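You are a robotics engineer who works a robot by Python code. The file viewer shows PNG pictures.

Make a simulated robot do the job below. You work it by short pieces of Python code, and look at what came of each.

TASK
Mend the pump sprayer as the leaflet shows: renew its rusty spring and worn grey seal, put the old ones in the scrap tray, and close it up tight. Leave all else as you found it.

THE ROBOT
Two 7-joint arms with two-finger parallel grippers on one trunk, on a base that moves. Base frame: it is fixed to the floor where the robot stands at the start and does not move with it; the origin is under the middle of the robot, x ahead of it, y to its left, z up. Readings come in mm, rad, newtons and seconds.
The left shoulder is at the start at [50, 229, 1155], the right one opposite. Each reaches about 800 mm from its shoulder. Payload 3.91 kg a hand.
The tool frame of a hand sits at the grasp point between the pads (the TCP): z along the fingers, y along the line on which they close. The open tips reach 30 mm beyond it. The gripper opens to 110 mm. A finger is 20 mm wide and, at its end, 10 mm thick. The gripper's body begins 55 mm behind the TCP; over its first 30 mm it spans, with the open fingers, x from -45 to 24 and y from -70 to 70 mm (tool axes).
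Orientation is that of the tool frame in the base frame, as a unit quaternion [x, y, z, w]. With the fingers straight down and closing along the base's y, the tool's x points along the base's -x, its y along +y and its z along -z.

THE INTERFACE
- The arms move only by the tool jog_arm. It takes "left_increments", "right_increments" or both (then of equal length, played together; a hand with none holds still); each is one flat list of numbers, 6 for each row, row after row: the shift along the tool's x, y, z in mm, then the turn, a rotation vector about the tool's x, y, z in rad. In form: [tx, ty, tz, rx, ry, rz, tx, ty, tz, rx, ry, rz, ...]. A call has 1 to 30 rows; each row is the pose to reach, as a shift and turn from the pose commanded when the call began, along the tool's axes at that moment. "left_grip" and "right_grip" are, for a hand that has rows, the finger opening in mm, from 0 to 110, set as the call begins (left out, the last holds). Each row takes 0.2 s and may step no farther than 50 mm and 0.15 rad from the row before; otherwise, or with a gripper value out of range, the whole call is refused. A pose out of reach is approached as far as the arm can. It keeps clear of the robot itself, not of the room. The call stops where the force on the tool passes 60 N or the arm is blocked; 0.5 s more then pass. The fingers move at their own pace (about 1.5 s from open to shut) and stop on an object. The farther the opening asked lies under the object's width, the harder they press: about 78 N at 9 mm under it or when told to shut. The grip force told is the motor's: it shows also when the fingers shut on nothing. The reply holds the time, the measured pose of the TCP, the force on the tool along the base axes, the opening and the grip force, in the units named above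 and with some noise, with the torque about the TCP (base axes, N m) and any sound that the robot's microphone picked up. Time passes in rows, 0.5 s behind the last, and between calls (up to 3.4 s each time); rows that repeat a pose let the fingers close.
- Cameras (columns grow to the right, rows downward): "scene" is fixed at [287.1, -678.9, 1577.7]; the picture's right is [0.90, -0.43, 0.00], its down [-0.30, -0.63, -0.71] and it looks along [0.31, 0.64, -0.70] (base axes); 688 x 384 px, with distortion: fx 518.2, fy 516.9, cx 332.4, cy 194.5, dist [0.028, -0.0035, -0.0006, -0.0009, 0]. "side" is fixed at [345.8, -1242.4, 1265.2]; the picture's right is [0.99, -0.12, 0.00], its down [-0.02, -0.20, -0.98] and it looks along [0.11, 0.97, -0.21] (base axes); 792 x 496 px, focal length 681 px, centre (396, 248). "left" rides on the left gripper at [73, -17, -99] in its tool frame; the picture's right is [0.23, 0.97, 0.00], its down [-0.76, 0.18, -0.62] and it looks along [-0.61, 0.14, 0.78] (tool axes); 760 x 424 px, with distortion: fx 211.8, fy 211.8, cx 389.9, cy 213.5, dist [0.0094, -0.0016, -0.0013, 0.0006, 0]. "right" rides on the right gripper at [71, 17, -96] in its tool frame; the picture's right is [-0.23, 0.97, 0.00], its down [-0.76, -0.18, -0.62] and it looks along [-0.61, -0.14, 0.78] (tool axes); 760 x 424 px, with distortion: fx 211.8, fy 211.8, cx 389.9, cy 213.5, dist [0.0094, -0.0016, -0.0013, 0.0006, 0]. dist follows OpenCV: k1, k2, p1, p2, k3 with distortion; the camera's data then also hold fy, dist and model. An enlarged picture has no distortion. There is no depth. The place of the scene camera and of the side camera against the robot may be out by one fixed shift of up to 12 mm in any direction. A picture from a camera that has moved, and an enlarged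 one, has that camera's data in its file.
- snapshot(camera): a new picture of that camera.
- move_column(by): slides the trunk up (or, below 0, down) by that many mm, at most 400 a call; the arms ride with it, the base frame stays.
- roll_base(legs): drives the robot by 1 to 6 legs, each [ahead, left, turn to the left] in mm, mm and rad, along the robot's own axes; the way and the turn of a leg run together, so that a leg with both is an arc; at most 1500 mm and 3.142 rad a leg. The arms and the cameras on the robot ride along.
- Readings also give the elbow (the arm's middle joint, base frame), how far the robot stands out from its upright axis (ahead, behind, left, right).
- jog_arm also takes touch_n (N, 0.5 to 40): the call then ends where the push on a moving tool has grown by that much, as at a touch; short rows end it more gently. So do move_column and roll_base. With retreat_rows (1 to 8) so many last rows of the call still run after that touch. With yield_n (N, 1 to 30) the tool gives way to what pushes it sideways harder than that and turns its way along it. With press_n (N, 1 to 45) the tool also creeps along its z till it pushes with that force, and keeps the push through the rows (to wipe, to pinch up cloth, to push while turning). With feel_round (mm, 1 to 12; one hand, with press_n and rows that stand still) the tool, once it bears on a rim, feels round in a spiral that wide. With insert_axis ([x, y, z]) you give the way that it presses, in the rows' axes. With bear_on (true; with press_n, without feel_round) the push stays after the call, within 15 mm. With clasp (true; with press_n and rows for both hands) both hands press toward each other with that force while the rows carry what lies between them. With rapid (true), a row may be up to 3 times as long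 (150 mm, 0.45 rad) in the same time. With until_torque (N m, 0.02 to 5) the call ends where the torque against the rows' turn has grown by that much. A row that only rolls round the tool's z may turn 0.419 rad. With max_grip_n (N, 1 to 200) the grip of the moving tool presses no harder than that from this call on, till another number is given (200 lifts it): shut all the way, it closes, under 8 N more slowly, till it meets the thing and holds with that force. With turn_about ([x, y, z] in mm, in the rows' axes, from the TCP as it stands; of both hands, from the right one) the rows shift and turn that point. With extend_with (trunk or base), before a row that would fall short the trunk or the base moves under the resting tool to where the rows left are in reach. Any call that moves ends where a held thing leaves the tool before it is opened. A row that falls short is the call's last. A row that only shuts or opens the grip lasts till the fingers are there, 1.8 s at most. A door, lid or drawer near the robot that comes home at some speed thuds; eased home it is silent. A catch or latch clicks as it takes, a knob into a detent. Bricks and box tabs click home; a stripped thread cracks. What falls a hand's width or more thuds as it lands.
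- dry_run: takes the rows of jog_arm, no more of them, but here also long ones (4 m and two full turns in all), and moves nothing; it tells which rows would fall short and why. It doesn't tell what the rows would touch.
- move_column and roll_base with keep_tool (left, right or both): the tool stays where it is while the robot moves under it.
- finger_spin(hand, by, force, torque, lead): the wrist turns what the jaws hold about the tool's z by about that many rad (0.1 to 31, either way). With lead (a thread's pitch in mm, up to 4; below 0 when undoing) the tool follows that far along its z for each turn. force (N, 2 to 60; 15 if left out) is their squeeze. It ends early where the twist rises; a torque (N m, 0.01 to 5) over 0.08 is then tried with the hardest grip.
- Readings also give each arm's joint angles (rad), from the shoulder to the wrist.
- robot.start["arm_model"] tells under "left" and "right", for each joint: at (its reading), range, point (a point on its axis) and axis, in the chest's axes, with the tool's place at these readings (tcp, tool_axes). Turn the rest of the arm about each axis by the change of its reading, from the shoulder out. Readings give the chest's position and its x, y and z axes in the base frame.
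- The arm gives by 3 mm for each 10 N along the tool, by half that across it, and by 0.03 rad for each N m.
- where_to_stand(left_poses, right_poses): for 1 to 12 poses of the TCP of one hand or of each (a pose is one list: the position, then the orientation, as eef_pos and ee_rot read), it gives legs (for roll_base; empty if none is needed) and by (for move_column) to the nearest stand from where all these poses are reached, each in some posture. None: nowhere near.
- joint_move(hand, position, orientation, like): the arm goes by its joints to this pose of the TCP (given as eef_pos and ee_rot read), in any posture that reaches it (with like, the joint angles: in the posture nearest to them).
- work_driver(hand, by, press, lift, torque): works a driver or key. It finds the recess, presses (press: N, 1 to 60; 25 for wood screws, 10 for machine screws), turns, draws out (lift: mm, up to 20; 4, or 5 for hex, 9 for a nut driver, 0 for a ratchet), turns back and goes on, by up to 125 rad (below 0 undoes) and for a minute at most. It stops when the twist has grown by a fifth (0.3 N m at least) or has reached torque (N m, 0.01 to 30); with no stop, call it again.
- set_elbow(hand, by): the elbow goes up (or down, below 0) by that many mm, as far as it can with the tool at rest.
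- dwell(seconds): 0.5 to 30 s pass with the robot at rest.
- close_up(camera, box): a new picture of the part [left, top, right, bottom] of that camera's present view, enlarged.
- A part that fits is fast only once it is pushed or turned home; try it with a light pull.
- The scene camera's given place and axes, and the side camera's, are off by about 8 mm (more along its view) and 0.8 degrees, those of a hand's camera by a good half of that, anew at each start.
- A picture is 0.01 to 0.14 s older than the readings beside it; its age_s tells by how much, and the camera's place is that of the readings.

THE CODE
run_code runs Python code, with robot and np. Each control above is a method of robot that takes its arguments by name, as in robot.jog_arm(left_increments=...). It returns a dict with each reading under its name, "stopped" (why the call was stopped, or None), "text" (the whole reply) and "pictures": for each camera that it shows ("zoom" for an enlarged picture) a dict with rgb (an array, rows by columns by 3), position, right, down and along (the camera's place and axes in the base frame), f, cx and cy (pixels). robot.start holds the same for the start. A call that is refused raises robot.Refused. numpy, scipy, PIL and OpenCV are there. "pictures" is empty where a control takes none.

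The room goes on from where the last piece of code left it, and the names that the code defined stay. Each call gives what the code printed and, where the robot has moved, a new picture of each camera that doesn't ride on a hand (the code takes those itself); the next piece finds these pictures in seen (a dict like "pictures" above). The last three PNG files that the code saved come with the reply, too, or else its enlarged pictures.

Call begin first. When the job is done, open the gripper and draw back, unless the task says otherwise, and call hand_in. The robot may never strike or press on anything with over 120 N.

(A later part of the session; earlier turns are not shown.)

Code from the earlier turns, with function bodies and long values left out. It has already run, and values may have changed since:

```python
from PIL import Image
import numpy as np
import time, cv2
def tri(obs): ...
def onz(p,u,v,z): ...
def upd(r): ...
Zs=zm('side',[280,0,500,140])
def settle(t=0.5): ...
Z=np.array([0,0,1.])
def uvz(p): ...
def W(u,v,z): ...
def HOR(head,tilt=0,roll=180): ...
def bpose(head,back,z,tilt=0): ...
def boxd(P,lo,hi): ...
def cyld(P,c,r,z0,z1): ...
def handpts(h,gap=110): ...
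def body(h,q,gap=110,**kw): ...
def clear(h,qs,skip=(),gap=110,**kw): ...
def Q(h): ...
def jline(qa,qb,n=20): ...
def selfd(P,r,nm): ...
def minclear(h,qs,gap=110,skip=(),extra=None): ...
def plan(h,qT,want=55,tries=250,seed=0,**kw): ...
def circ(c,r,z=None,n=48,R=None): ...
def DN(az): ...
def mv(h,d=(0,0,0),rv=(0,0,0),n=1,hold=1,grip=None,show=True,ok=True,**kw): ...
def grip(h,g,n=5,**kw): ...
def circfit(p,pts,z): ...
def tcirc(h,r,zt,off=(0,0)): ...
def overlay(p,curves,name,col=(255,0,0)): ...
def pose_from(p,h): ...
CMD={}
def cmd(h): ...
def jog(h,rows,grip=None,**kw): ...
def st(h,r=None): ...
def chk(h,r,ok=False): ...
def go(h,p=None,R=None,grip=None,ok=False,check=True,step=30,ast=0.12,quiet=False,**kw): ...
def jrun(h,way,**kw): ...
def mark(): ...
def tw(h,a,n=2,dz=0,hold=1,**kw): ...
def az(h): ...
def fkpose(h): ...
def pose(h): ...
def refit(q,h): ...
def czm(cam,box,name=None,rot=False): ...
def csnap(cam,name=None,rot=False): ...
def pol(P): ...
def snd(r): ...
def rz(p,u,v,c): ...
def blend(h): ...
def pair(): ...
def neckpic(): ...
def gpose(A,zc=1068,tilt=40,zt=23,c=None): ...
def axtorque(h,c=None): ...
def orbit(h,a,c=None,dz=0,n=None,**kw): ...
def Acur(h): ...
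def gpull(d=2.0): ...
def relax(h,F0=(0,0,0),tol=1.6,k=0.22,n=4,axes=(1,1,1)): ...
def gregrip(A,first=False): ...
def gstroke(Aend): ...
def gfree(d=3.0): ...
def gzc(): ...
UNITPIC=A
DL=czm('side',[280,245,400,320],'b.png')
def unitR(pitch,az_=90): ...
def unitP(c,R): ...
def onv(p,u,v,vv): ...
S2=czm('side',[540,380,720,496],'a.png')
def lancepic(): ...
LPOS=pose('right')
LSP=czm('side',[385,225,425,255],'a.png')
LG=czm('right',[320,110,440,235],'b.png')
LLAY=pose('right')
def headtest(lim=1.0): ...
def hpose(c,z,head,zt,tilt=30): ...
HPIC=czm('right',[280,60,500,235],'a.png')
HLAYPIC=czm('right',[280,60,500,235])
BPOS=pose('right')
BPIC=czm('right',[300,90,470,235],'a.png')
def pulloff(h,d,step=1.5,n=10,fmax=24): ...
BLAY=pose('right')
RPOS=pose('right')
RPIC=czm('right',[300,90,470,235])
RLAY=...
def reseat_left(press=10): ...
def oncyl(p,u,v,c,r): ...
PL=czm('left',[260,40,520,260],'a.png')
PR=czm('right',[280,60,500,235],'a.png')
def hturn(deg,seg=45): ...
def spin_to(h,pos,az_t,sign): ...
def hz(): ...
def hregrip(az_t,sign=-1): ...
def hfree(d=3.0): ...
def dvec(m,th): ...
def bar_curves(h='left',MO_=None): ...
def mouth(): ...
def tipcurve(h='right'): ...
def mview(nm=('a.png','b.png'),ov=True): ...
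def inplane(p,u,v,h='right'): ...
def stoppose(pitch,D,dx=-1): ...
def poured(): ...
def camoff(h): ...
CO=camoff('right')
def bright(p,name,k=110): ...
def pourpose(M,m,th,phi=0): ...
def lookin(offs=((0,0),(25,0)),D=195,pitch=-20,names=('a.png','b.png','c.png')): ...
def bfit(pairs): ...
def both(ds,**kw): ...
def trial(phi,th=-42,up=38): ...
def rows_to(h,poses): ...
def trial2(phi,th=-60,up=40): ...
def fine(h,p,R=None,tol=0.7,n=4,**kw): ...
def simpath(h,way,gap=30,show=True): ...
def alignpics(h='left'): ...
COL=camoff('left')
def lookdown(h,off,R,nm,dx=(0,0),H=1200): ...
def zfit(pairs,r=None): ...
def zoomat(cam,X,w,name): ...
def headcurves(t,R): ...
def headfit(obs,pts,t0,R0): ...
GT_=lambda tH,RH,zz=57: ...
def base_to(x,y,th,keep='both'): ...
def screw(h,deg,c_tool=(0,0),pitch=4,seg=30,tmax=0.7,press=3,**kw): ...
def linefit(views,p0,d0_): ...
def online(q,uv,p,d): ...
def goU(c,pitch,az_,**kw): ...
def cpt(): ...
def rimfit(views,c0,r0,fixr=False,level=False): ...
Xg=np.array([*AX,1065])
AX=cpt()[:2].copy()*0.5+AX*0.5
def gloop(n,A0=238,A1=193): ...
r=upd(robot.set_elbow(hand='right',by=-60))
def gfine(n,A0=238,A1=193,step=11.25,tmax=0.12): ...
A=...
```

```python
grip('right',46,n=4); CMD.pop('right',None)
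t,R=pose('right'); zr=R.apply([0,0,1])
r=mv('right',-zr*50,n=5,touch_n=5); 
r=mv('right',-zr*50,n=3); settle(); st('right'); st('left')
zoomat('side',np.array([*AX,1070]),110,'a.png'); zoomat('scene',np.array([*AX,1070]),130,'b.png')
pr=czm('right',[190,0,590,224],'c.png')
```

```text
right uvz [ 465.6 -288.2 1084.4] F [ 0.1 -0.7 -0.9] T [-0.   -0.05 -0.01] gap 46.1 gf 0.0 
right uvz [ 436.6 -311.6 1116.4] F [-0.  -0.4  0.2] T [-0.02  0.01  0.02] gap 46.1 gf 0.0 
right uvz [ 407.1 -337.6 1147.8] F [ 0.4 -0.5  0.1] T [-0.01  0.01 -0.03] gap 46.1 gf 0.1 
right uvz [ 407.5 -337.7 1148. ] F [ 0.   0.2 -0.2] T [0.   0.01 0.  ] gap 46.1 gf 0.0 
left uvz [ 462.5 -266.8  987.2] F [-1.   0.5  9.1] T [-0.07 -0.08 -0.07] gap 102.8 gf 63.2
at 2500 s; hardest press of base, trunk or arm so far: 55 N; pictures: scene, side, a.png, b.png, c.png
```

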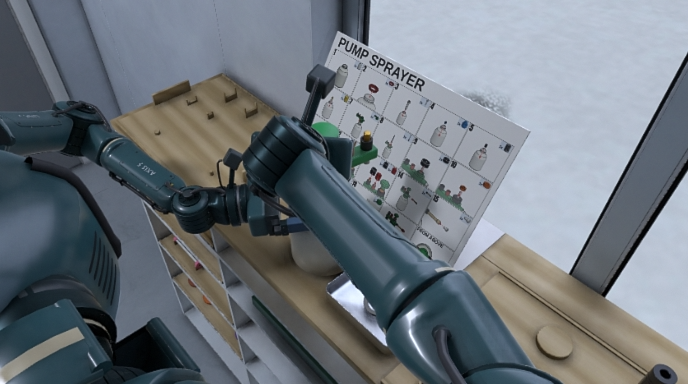

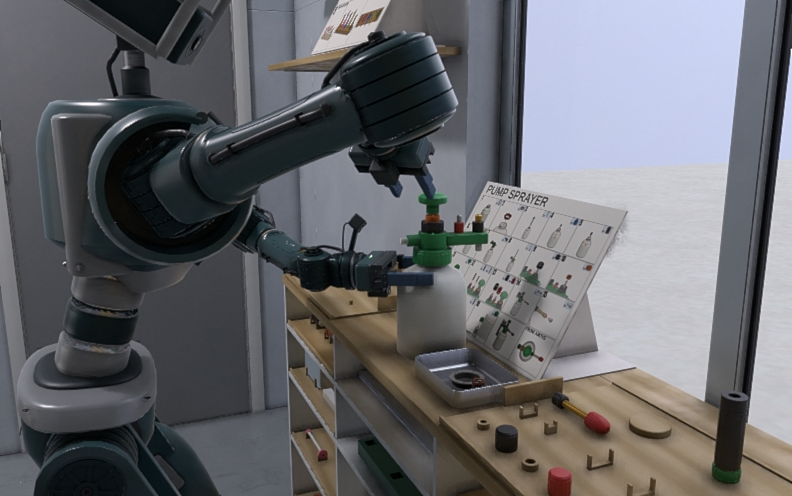

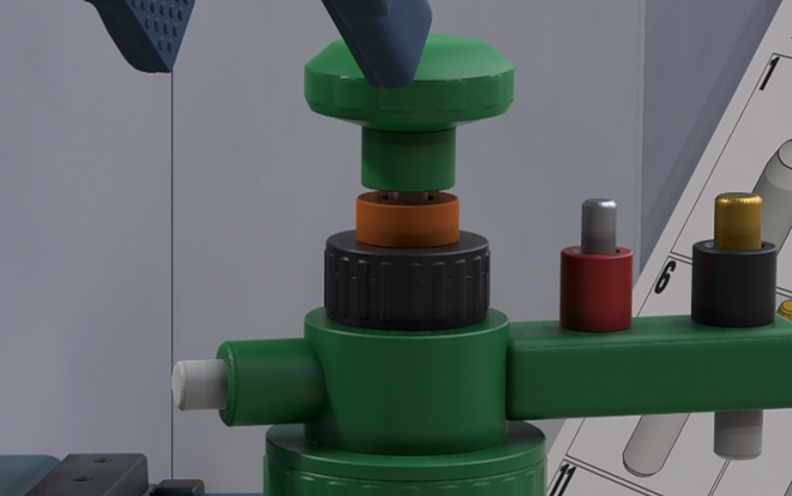

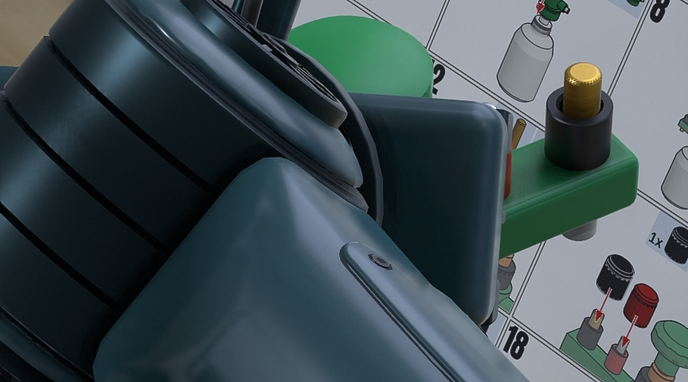

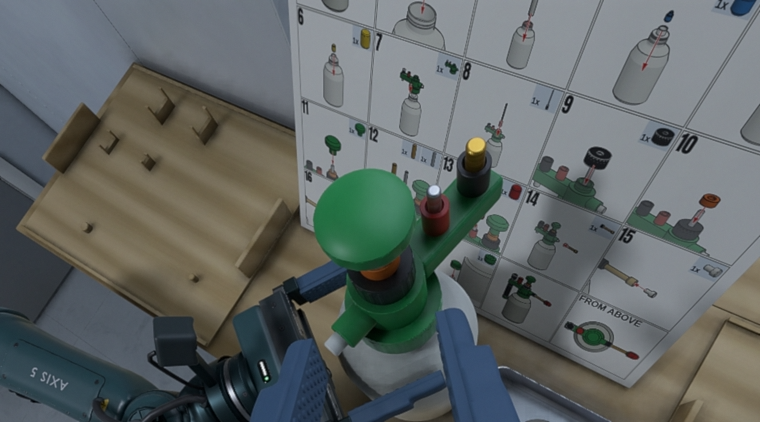

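```python
L=[]
for k,v in list(globals().items()):
    if isinstance(v,dict) and 'rgb' in v and 'position' in v: L.append((k,v['rgb'].shape[:2],np.round(uvz(np.array(v['position']))).tolist(),round(float(v['f']))))
for l in L: print(l)
import os,glob; print(os.getcwd(), sorted(glob.glob('*.png')))
print(CO,COL)
```

```text
('S0', (384, 688), [84.0, -732.0, 1578.0], 518)
('D0', (496, 792), [-19.0, -1290.0, 1265.0], 681)
('L0', (424, 760), [262.0, -95.0, 1325.0], 212)
('L1', (424, 760), [464.0, -141.0, 1239.0], 212)
('p', (424, 760), [469.0, -324.0, 1225.0], 212)
('Zs', (496, 792), [-19.0, -1290.0, 1265.0], 2414)
('Lc', (424, 760), [365.0, -121.0, 1264.0], 212)
('a', (422, 760), [503.0, -541.0, 950.0], 640)
('b', (496, 792), [-17.0, -1293.0, 1265.0], 2840)
('a2', (422, 760), [405.0, -282.0, 1149.0], 746)
('b2', (422, 760), [368.0, -604.0, 1081.0], 2638)
('B', (422, 760), [339.0, -608.0, 1111.0], 2245)
('C', (382, 688), [83.0, -734.0, 1577.0], 1098)
('L0c', (424, 760), [265.0, -97.0, 1319.0], 212)
('R0c', (424, 760), [156.0, -384.0, 1257.0], 212)
('S0c', (384, 688), [83.0, -734.0, 1577.0], 518)
('D0c', (496, 792), [-17.0, -1293.0, 1265.0], 681)
('sc', (384, 688), [83.0, -734.0, 1577.0], 518)
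('sd', (496, 792), [-17.0, -1293.0, 1265.0], 681)
('PL', (422, 760), [322.0, -144.0, 1051.0], 409)
('PZ', (422, 760), [276.0, -125.0, 986.0], 410)
('Bs0', (382, 688), [83.0, -734.0, 1577.0], 1098)
('Bs1', (382, 688), [83.0, -734.0, 1577.0], 1098)
('PR', (422, 760), [553.0, -299.0, 1249.0], 513)
('LZ', (422, 760), [358.0, -179.0, 966.0], 347)
('pb', (424, 760), [368.0, -604.0, 1081.0], 212)
('pp', (422, 760), [357.0, -414.0, 1089.0], 694)
('Lk', (422, 760), [392.0, -192.0, 1053.0], 755)
('UNITPIC', (496, 792), [-17.0, -1293.0, 1265.0], 3755)
('S1', (382, 688), [83.0, -734.0, 1577.0], 1384)
('S2', (496, 792), [-17.0, -1293.0, 1265.0], 2914)
('SL', (382, 688), [83.0, -734.0, 1577.0], 1320)
('DL', (496, 792), [-17.0, -1293.0, 1265.0], 4497)
('p1', (422, 760), [388.0, -192.0, 1050.0], 1052)
('p2', (422, 760), [397.0, -193.0, 1050.0], 1052)
('p3', (422, 760), [397.0, -192.0, 1050.0], 1052)
('LSP', (496, 792), [-17.0, -1293.0, 1265.0], 10902)
('LG', (422, 760), [465.0, -294.0, 1169.0], 716)
('HPIC', (422, 760), [569.0, -352.0, 1141.0], 513)
('HLAYPIC', (422, 760), [539.0, -816.0, 1057.0], 513)
('BPIC', (422, 760), [636.0, -299.0, 1206.0], 618)
('RPIC', (422, 760), [600.0, -299.0, 1206.0], 618)
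('pa', (424, 760), [483.0, 49.0, 1029.0], 212)
('pz', (422, 760), [483.0, 49.0, 1029.0], 1792)
('ps', (496, 792), [-17.0, -1293.0, 1265.0], 8994)
('pc', (382, 688), [83.0, -734.0, 1577.0], 5075)
('pr', (422, 760), [396.0, -374.0, 1278.0], 403)
('pz2', (422, 760), [473.0, -268.0, 1220.0], 1797)
('pl', (422, 760), [394.0, -194.0, 1050.0], 1249)
('ph', (422, 760), [417.0, -218.0, 1194.0], 996)
('prr', (424, 760), [460.0, -506.0, 1328.0], 212)
('c3', (382, 688), [83.0, -734.0, 1577.0], 2196)
('b1', (422, 760), [352.0, -590.0, 1164.0], 2238)
('b3', (422, 760), [353.0, -590.0, 1211.0], 2229)
('s2', (496, 792), [-17.0, -1293.0, 1265.0], 8449)
('ps2', (496, 792), [-17.0, -1293.0, 1265.0], 2704)
('SPIC', (422, 760), [402.0, 75.0, 1037.0], 2290)
('D1', (422, 760), [475.0, -276.0, 1206.0], 1883)
('D2', (422, 760), [460.0, -272.0, 1205.0], 1880)
('E1', (422, 760), [474.0, -276.0, 1221.0], 1883)
('E2', (422, 760), [474.0, -267.0, 1221.0], 1881)
('H1', (422, 760), [570.0, -625.0, 1098.0], 949)
('H2', (422, 760), [629.0, -658.0, 1120.0], 852)
('H3', (496, 792), [-17.0, -1293.0, 1265.0], 3855)
('HP', (422, 760), [476.0, -274.0, 1243.0], 736)
('U1', (422, 760), [508.0, -612.0, 1092.0], 488)
('U2', (496, 792), [-17.0, -1293.0, 1265.0], 3598)
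('U3', (422, 760), [522.0, -684.0, 1085.0], 539)
('pr_', (422, 760), [479.0, -330.0, 1305.0], 640)
/workdir/runs/start0 ['a.png', 'b.png', 'c.png', 'l.png', 'left.png', 'r.png', 'right.png']
[  78.85389407   20.22763013 -108.66363938] [ 70.08739823 -18.84919568 -93.20624427]
at 2500 s; hardest press of base, trunk or arm so far: 55 N; pictures: none, as the robot has not moved
```

```python
def sheet(ps,name,cols=2):
    ims=[cv2.resize(p['rgb'],(760,int(760*p['rgb'].shape[0]/p['rgb'].shape[1]))) for p in ps]
    H=max(i.shape[0] for i in ims); ims=[np.pad(i,((0,H-i.shape[0]),(0,0),(0,0))) for i in ims]
    while len(ims)%cols: ims.append(0*ims[0])
    Image.fromarray(np.vstack([np.hstack(ims[i:i+cols]) for i in range(0,len(ims),cols)])).save(name)
sheet([Zs,S2,DL,LSP],'a.png'); sheet([HPIC,BPIC,RPIC,LG],'b.png'); sheet([PL,PR,UNITPIC,HLAYPIC],'c.png')
```

```text
at 2500 s; hardest press of base, trunk or arm so far: 55 N; pictures: a.png, b.png, c.png
```

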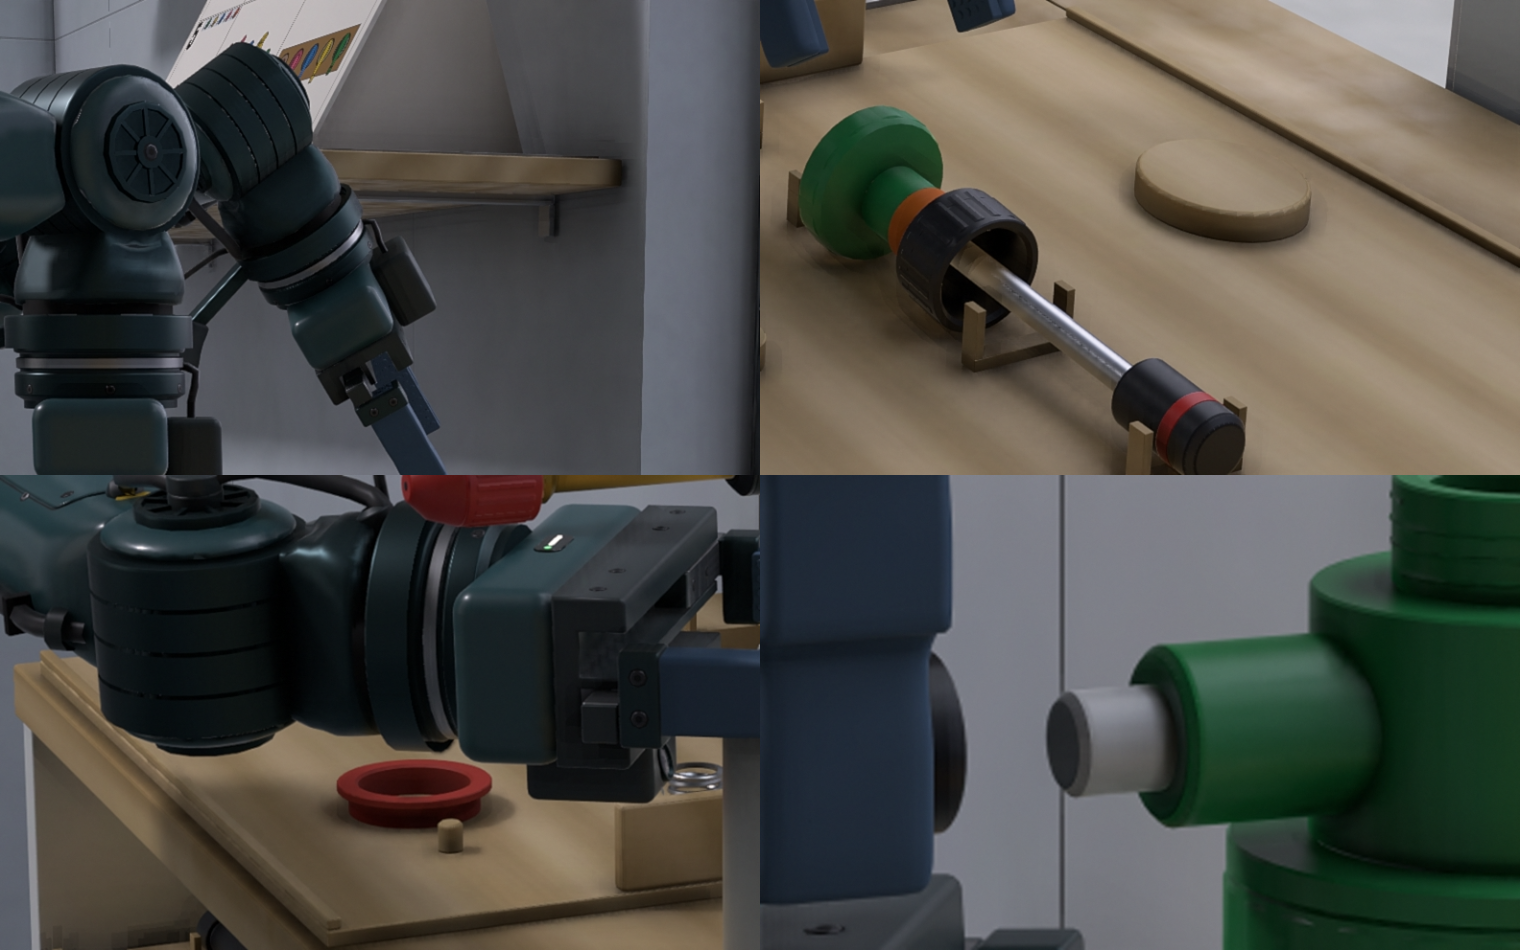

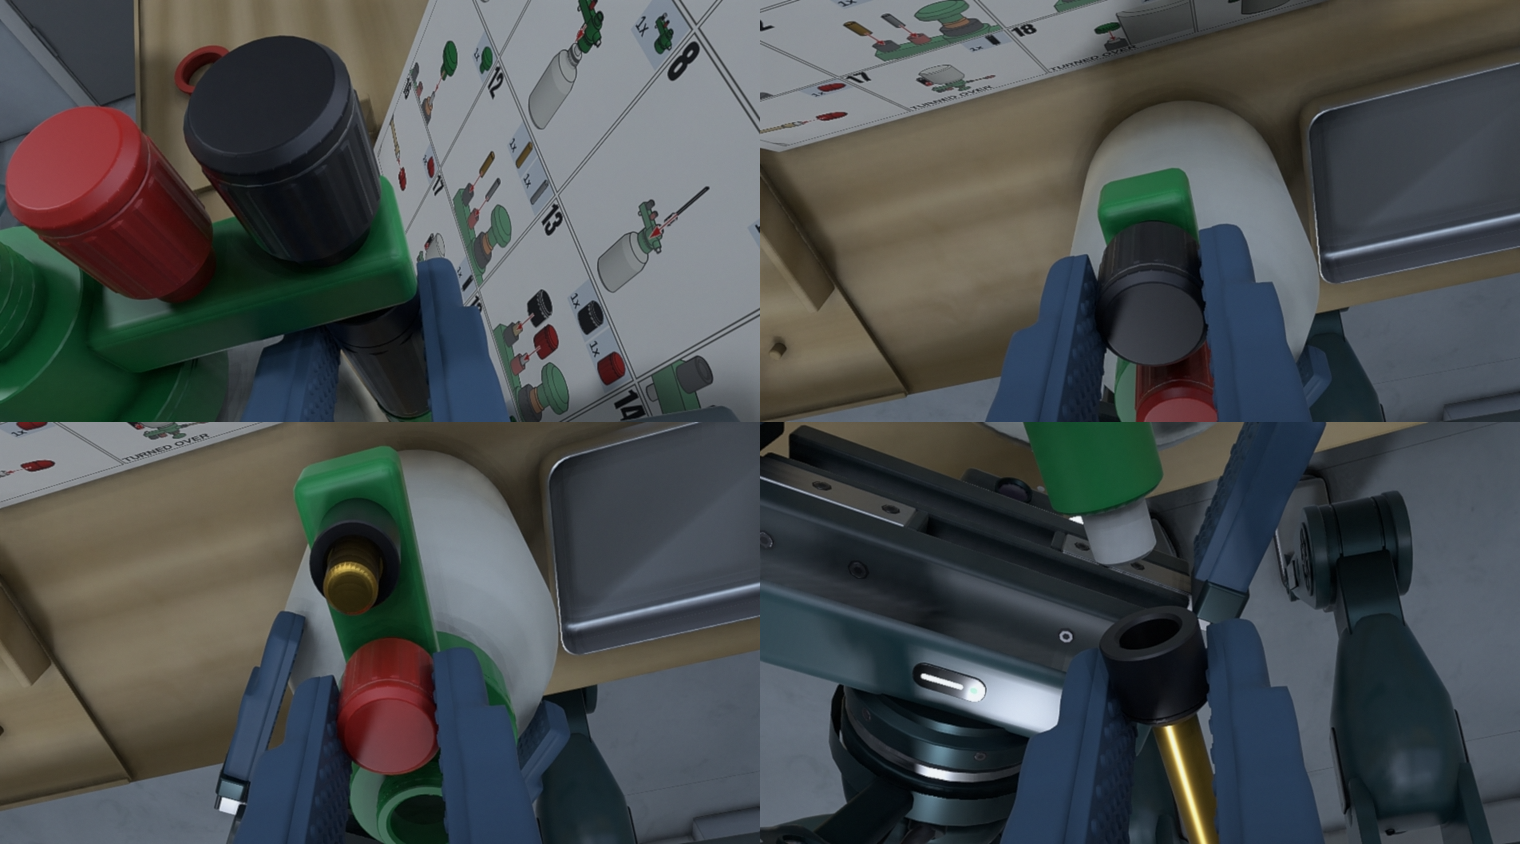

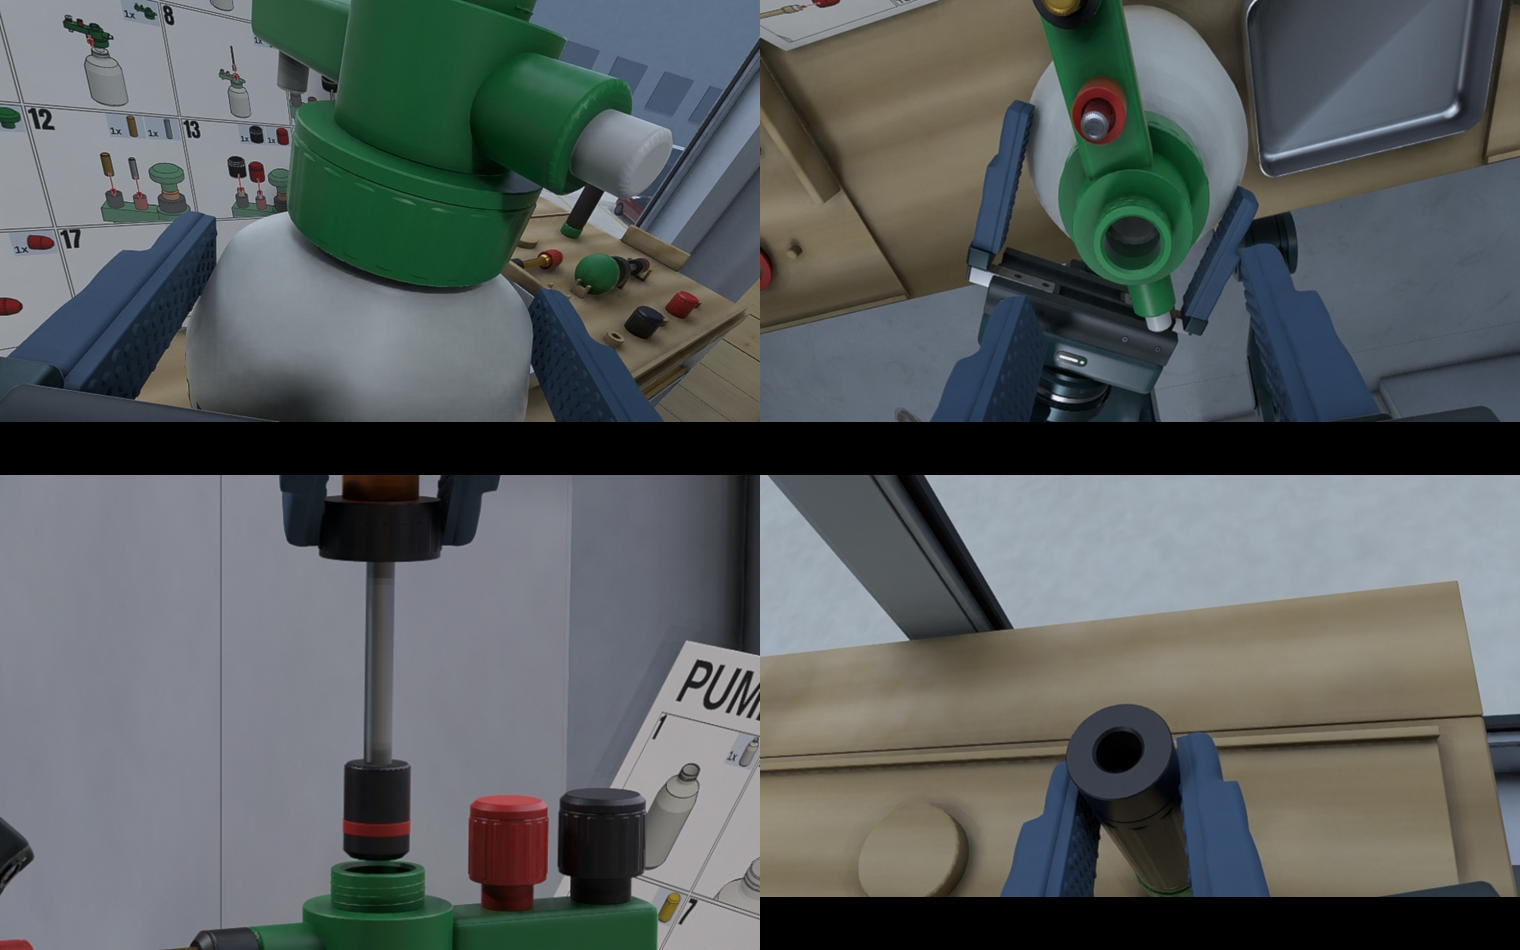

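```python
print([ (uvz(p[0]), np.round((DN(0).inv()*p[1]).as_rotvec(degrees=True),1)) for p in (BPOS,RPOS,LPOS)])
print([ (uvz(p[0]), np.round((DN(90).inv()*p[1]).as_rotvec(degrees=True),1)) for p in (BLAY,RLAY,LLAY)])
go('right',W(430,-335,1185),HOR(20,65))
go('right',W(520,-290,1175),DN(-9))
print(Q('right'))
```

```text
[(array([ 557.9, -278.1, 1096.7]), array([-0.4, -0. ,  0.9])), (array([ 522.3, -276.7, 1097.4]), array([0.1, 0.1, 1.2])), (array([ 413.3, -274.4, 1059.4]), array([-0. , -0.2,  1.4]))]
[(array([ 412. , -623. ,  882.4]), array([-0.3,  0.1, -0.4])), (array([ 412.2, -735.4,  883.1]), array([-0.2,  0. , -0.1])), (array([ 547.2, -566.1,  876. ]), array([ 0.1,  0. , -0.2]))]
right uvz [ 430.9 -333.6 1184.2] err [ 0.9  1.4 -0.8] ang 0.006 F [ 0.2  0.  -0.1] gap 46.1 gf 0.0 elb [ 263. -645. 1345.] 
right uvz [ 520.9 -290.3 1175.5] err [ 0.9 -0.3  0.5] ang 0.004 F [-0.2 -0.1 -0.3] gap 46.1 gf 0.0 elb [ 321. -512. 1326.] 
[ 2.091  0.15  -1.827  1.087 -1.037  1.665  1.056]
at 2504 s; hardest press of base, trunk or arm so far: 55 N; pictures: scene, side
```

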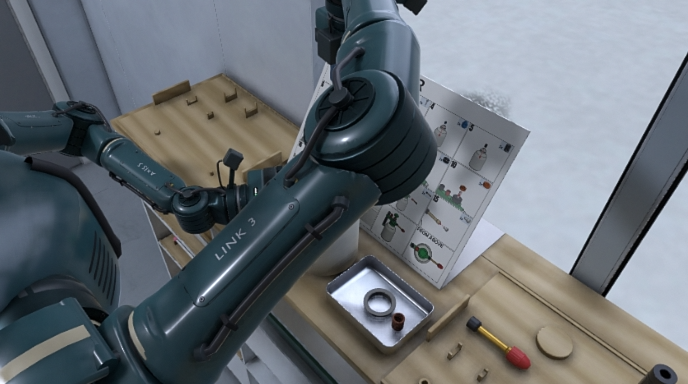

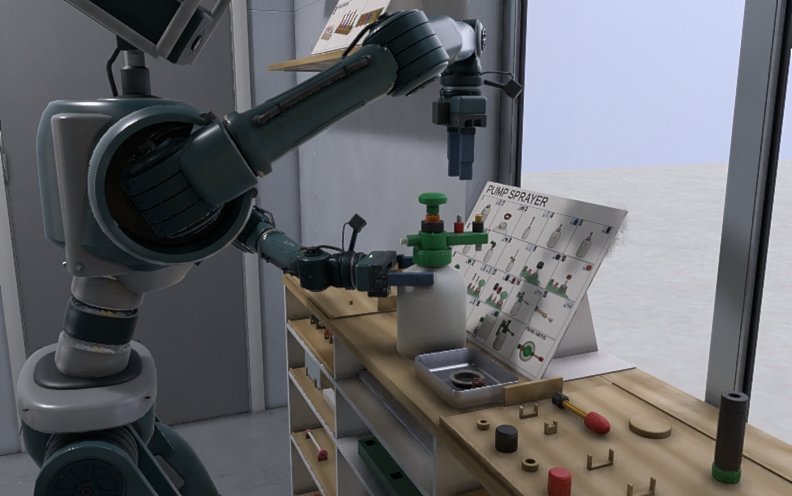

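```python
go('right',W(535,-288,1150),DN(-9),grip=60)
go('right',W(535,-288,1120),DN(-9),touch_n=4)
M1=zoomat('right',W(538,-289,1072),190,'a.png')
M1s=zoomat('side',W(538,-289,1072),70,'b.png')
M1l=zoomat('left',W(528,-289,1062),170,'c.png')
```

```text
right uvz [ 534.9 -287.4 1149.4] err [-0.1  0.6 -0.6] ang 0.006 F [ 0.1 -0.1 -0.1] gap 60.0 gf 0.0 elb [ 334. -504. 1311.] 
right uvz [ 535.6 -286.  1120. ] err [0.6 2.  0. ] ang 0.006 F [ 0.   0.2 -0.1] gap 60.0 gf 0.2 elb [ 335. -506. 1298.]
at 2508 s; hardest press of base, trunk or arm so far: 55 N; pictures: scene, side, a.png, b.png, c.png
```

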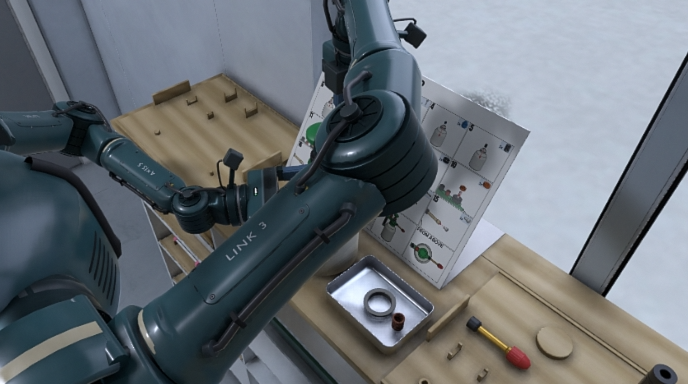

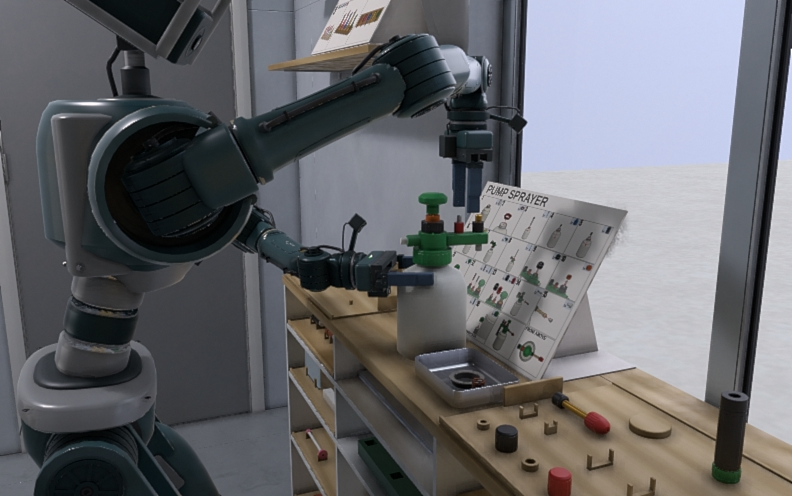

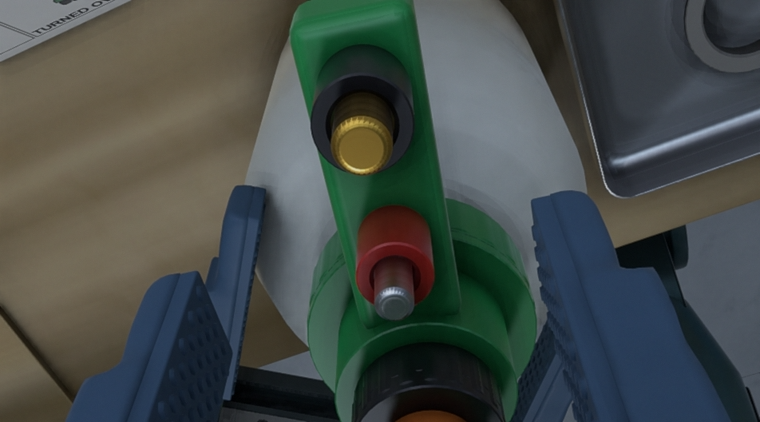

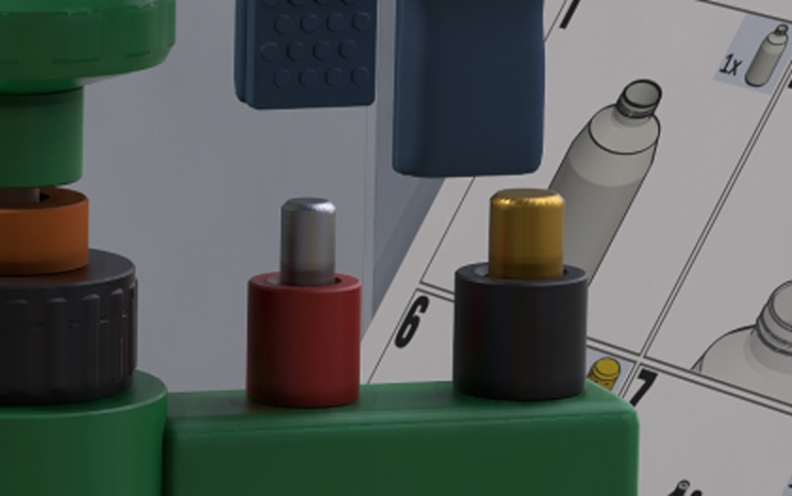

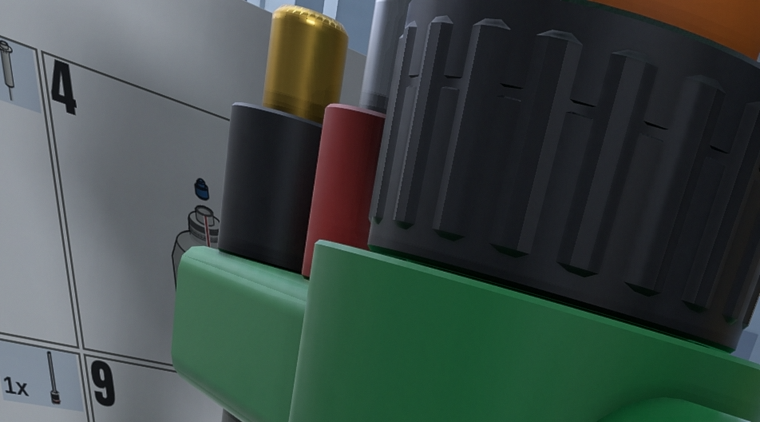

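```python
Xb,eb=tri([(M1,362,121),(M1s,521,271)]); Xr,er=tri([(M1,395,275),(M1s,305,279)])
print('black',uvz(Xb),eb,'red',uvz(Xr),er)
print('pins',uvz(tri([(M1,361,148),(M1s,526,193)])[0]),uvz(tri([(M1,395,305),(M1s,308,202)])[0]))
for z in (1069,1071):
    print(z,uvz(onz(M1,362,121,z)),uvz(onz(M1,395,275,z)),'old black',uvz(onz(RPIC,355,556-422,z)))
overlay(M1,[circ(Xb,9.6),circ(Xr,8.2)],'a.png')
def big(p,box,name,k=3):
    x0,y0,x1,y1=box; Image.fromarray(cv2.resize(p['rgb'][y0:y1,x0:x1],None,fx=k,fy=k,interpolation=cv2.INTER_CUBIC)).save(name)
big(RPIC,[260,60,510,380],'b.png'); big(BPIC,[280,180,500,410],'c.png')
```

```text
black [ 556.1 -292.6 1069.1] [0.1, 0.1] red [ 522.4 -286.3 1069.3] [0.4, 0.4]
pins [ 556.1 -292.6 1081.1] [ 522.6 -286.2 1081. ]
1069 [ 555.9 -292.5 1069. ] [ 521.9 -286.  1069. ] old black [ 558.4 -277.9 1069. ]
1071 [ 556.7 -292.8 1071. ] [ 523.  -286.4 1071. ] old black [ 559.  -278.2 1071. ]
at 2508 s; hardest press of base, trunk or arm so far: 55 N; pictures: a.png, b.png, c.png
```

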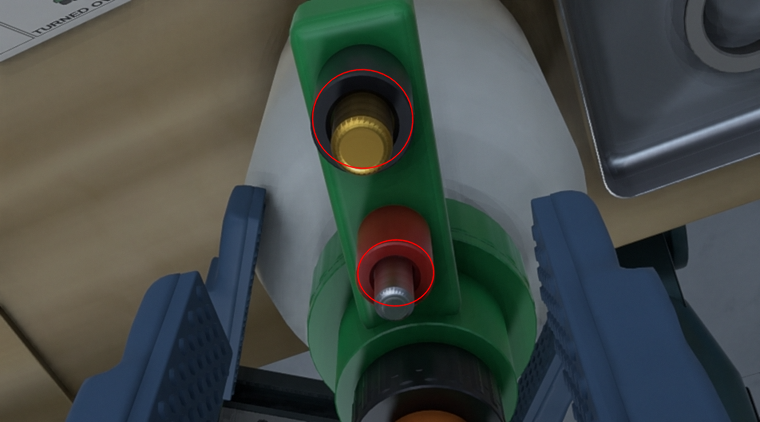

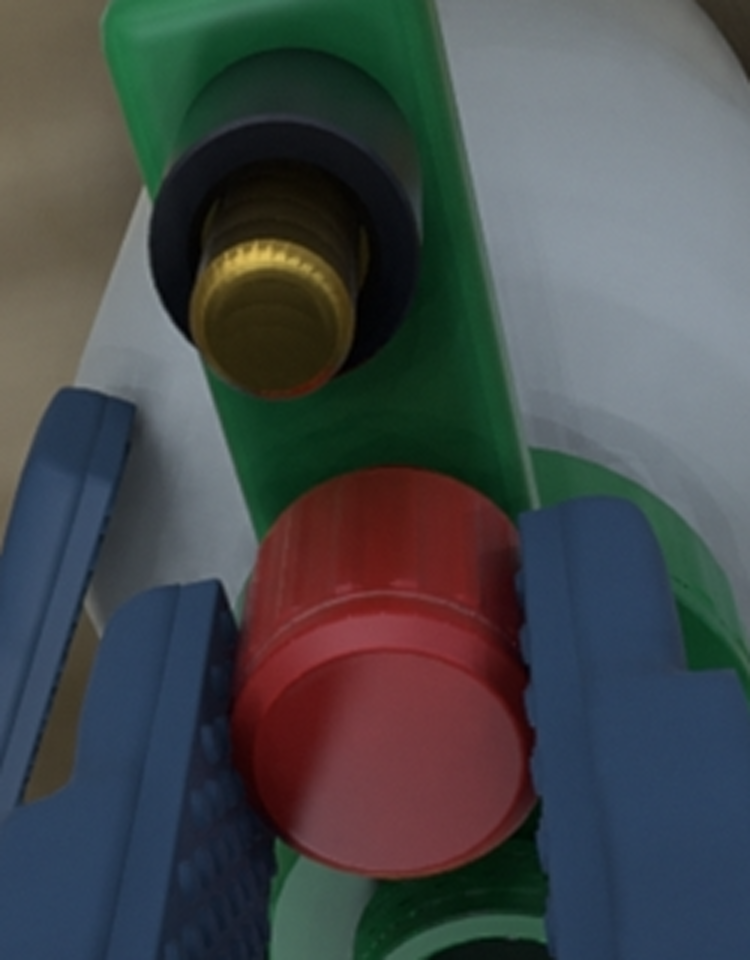

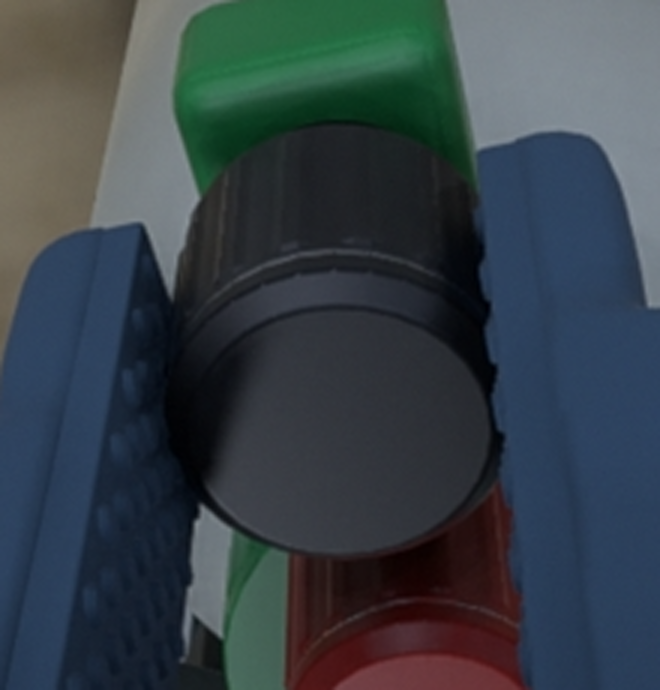

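```python
XB=W(556.0,-292.5,1069); XR=W(522.1,-286.1,1069)
way=[(W(535,-290,1170),DN(-9)),(W(470,-480,1140),DN(45)),(W(412,-735,1000),DN(90)),(W(412,-735.4,930),DN(90))]
simpath('right',way+[(RLAY[0],DN(90))])
for p,R in way: go('right',p,R,grip=50)
pc=zoomat('right',W(412,-735,860),170,'a.png'); ps=zoomat('side',W(412,-690,880),200,'b.png')
```

```text
[ 2.06  0.11 -1.83  1.   -1.05  1.68  1.01] 0.0 elb [ 326. -502. 1318.] {}
[ 2.08  0.78 -1.79  1.63 -1.2   1.69  0.06] 0.0 elb [ 259. -690. 1286.] {}
[ 1.93  1.42 -1.93  1.68 -1.52  1.56 -1.32] 0.0 elb [ 116. -791. 1192.] {'parts': (74, 'hand')}
[ 1.8   1.4  -2.01  1.66 -1.55  1.36 -1.32] 0.0 elb [ 123. -790. 1183.] {'parts': (17, 'hand'), 'bench': (51, 'hand')}
[ 1.71  1.36 -2.06  1.62 -1.56  1.22 -1.32] 0.0 elb [ 135. -787. 1177.] {'bench': (4, 'hand'), 'parts': (15, 'hand')}
right uvz [ 533.4 -288.5 1171.2] err [-1.6  1.5  1.2] ang 0.003 F [ 0.1  0.3 -0.2] gap 50.0 gf 0.0 elb [ 326. -499. 1320.] 
right uvz [ 472.3 -482.3 1137.4] err [ 2.3 -2.3 -2.6] ang 0.002 F [ 0.3 -0.   0.3] gap 50.0 gf 0.0 elb [ 260. -690. 1290.] 
right uvz [ 411.7 -735.3  999.8] err [-0.3 -0.3 -0.2] ang 0.008 F [ 0.2 -0.3 -0.2] gap 50.0 gf 0.0 elb [ 117. -794. 1193.] 
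right uvz [ 410.1 -733.6  928.9] err [-1.9  1.8 -1.1] ang 0.009 F [ 0.4 -0.1 -0. ] gap 50.0 gf 0.1 elb [ 122. -791. 1181.]
at 2516 s; hardest press of base, trunk or arm so far: 55 N; pictures: scene, side, a.png, b.png
```

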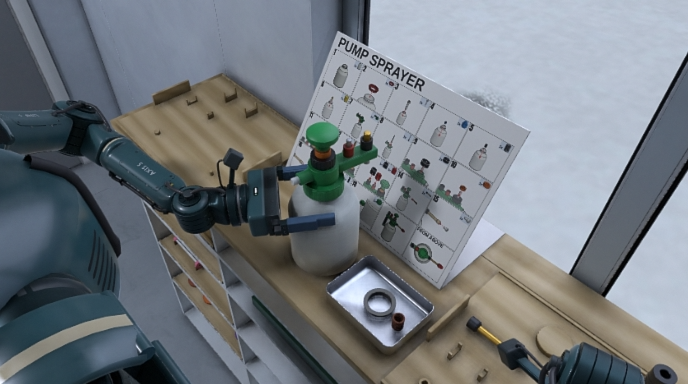

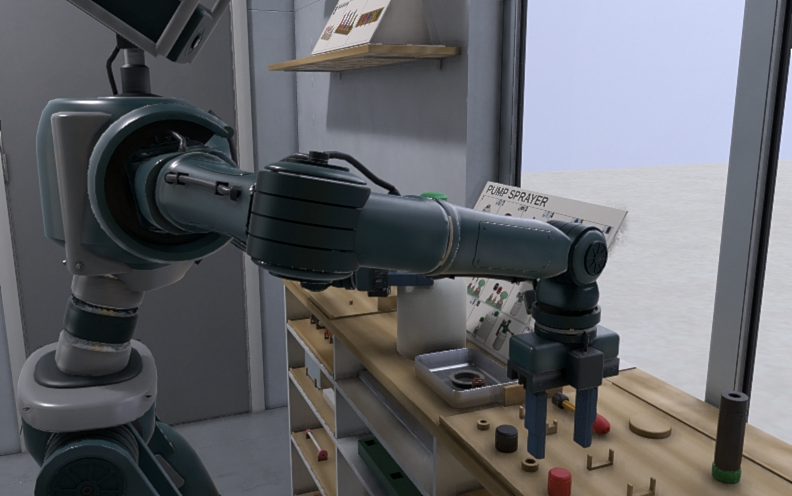

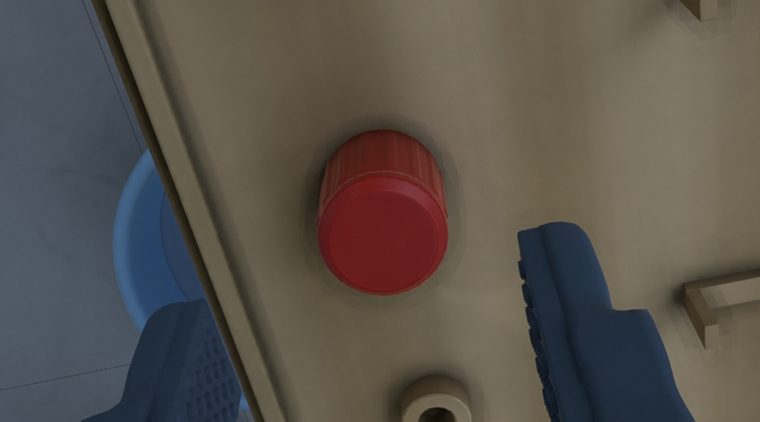

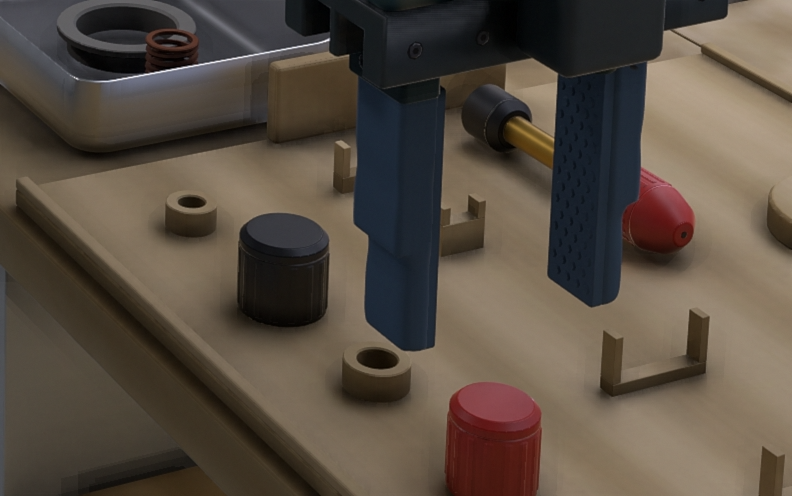

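```python
X,e=tri([(pc,383,242),(ps,495,402)]); print(uvz(X),e, uvz(onz(pc,383,242,874)))
Xo=onz(RPIC,260+388/3,60+762/3,1088.5); print('old top',uvz(Xo),uvz(RPOS[0]))
go('right',RLAY[0]+Z*15,DN(90),grip=38,step=10); go('right',RLAY[0],DN(90),step=5,touch_n=4); fine('right',RLAY[0])
grip('right',18,n=6); st('right',settle())
pc2=czm('right',[247,115,507,260],'a.png')
print(RPIC['f'],RPIC['cx'],RPIC['cy'],pc2['f'],pc2['cx'],pc2['cy'])
```

```text
[ 412.3 -736.5  870.2] [0.3, 0.3] [ 412.4 -734.3  874. ]
old top [ 523.1 -276.6 1088.5] [ 522.3 -276.7 1097.4]
right uvz [ 412.5 -737.9  899. ] err [ 0.3 -2.5  0.8] ang 0.006 F [ 0.1 -0.2 -0.2] gap 37.9 gf 0.1 elb [ 129. -789. 1175.] 
right uvz [ 412.3 -733.   884.5] err [0.1 2.4 1.3] ang 0.002 F [-0.2 -0.1 -0.3] gap 37.9 gf 0.1 elb [ 138. -786. 1178.] 
right fine [ 412.  -735.5  883.2] err [-0.2 -0.1  0.1]
right uvz [ 412.1 -736.3  883.3] F [-0.3 -0.1  0.1] T [-0.01  0.03  0.04] gap 24.0 gf 46.3 
right uvz [ 412.1 -736.2  883.3] F [ 0.  -0.   0.1] T [ 0.03 -0.02  0.03] gap 24.0 gf 46.4 
618.4 394.4 358.5 617.3 417.6 285.9
at 2523 s; hardest press of base, trunk or arm so far: 55 N; pictures: scene, side, a.png
```

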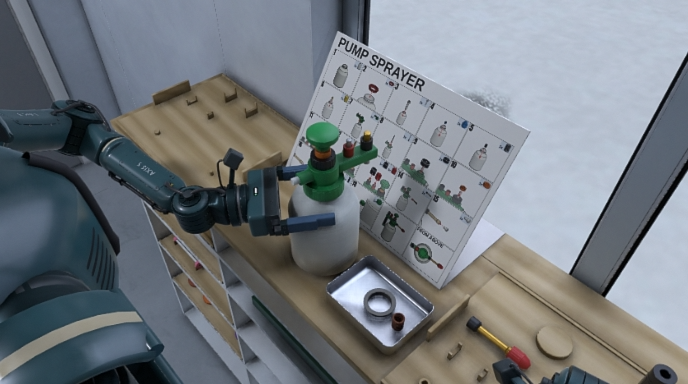

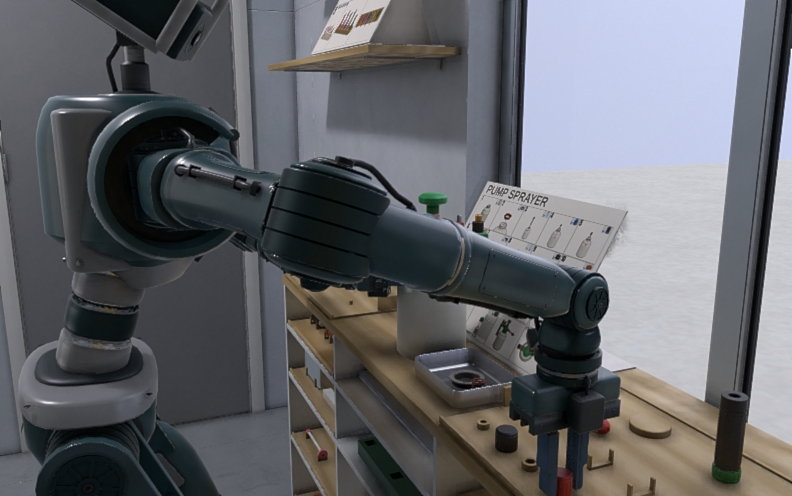

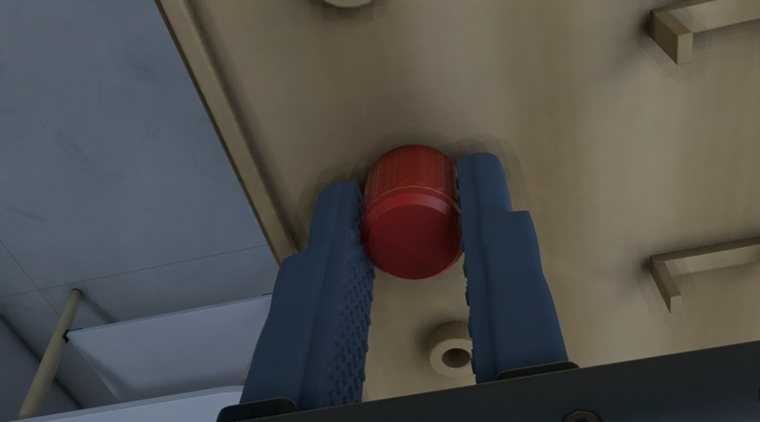

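```python
go('right',W(412,-736,1000),DN(90)); go('right',W(470,-480,1150),DN(45)); 
xd=DN(-9).apply([1,0,0]); PR_=XR+xd*0.4; PR_[2]=1165
go('right',PR_,DN(-9)); PR_[2]=1123; go('right',PR_,DN(-9),step=10,touch_n=3); fine('right',PR_,tol=0.5)
ps=zoomat('side',W(522,-286,1080),60,'b.png'); pc=zoomat('right',W(522,-286,1085),190,'a.png')
```

```text
right uvz [ 411.2 -737.1 1000.5] err [-0.8 -1.1  0.5] ang 0.002 F [ 0.1 -0.1 -0.4] gap 24.0 gf 46.3 elb [ 117. -791. 1190.] 
right uvz [ 466.3 -479.7 1151.5] err [-3.7  0.3  1.5] ang 0.004 F [ 0.   0.2 -0.1] gap 24.0 gf 46.8 elb [ 263. -692. 1286.] 
right uvz [ 524.5 -287.7 1161.6] err [ 2.  -1.5 -3.4] ang 0.005 F [-0.  -0.1  0.4] gap 24.0 gf 46.9 elb [ 331. -512. 1313.] 
right uvz [ 524.3 -285.4 1123.8] err [1.8 0.8 0.8] ang 0.003 F [ 0.1 -0.2 -0. ] gap 24.0 gf 46.7 elb [ 339. -521. 1300.] 
right fine [ 522.3 -286.3 1123.5] err [-0.2 -0.2  0.5]
at 2535 s; hardest press of base, trunk or arm so far: 55 N; pictures: scene, side, b.png, a.png
```

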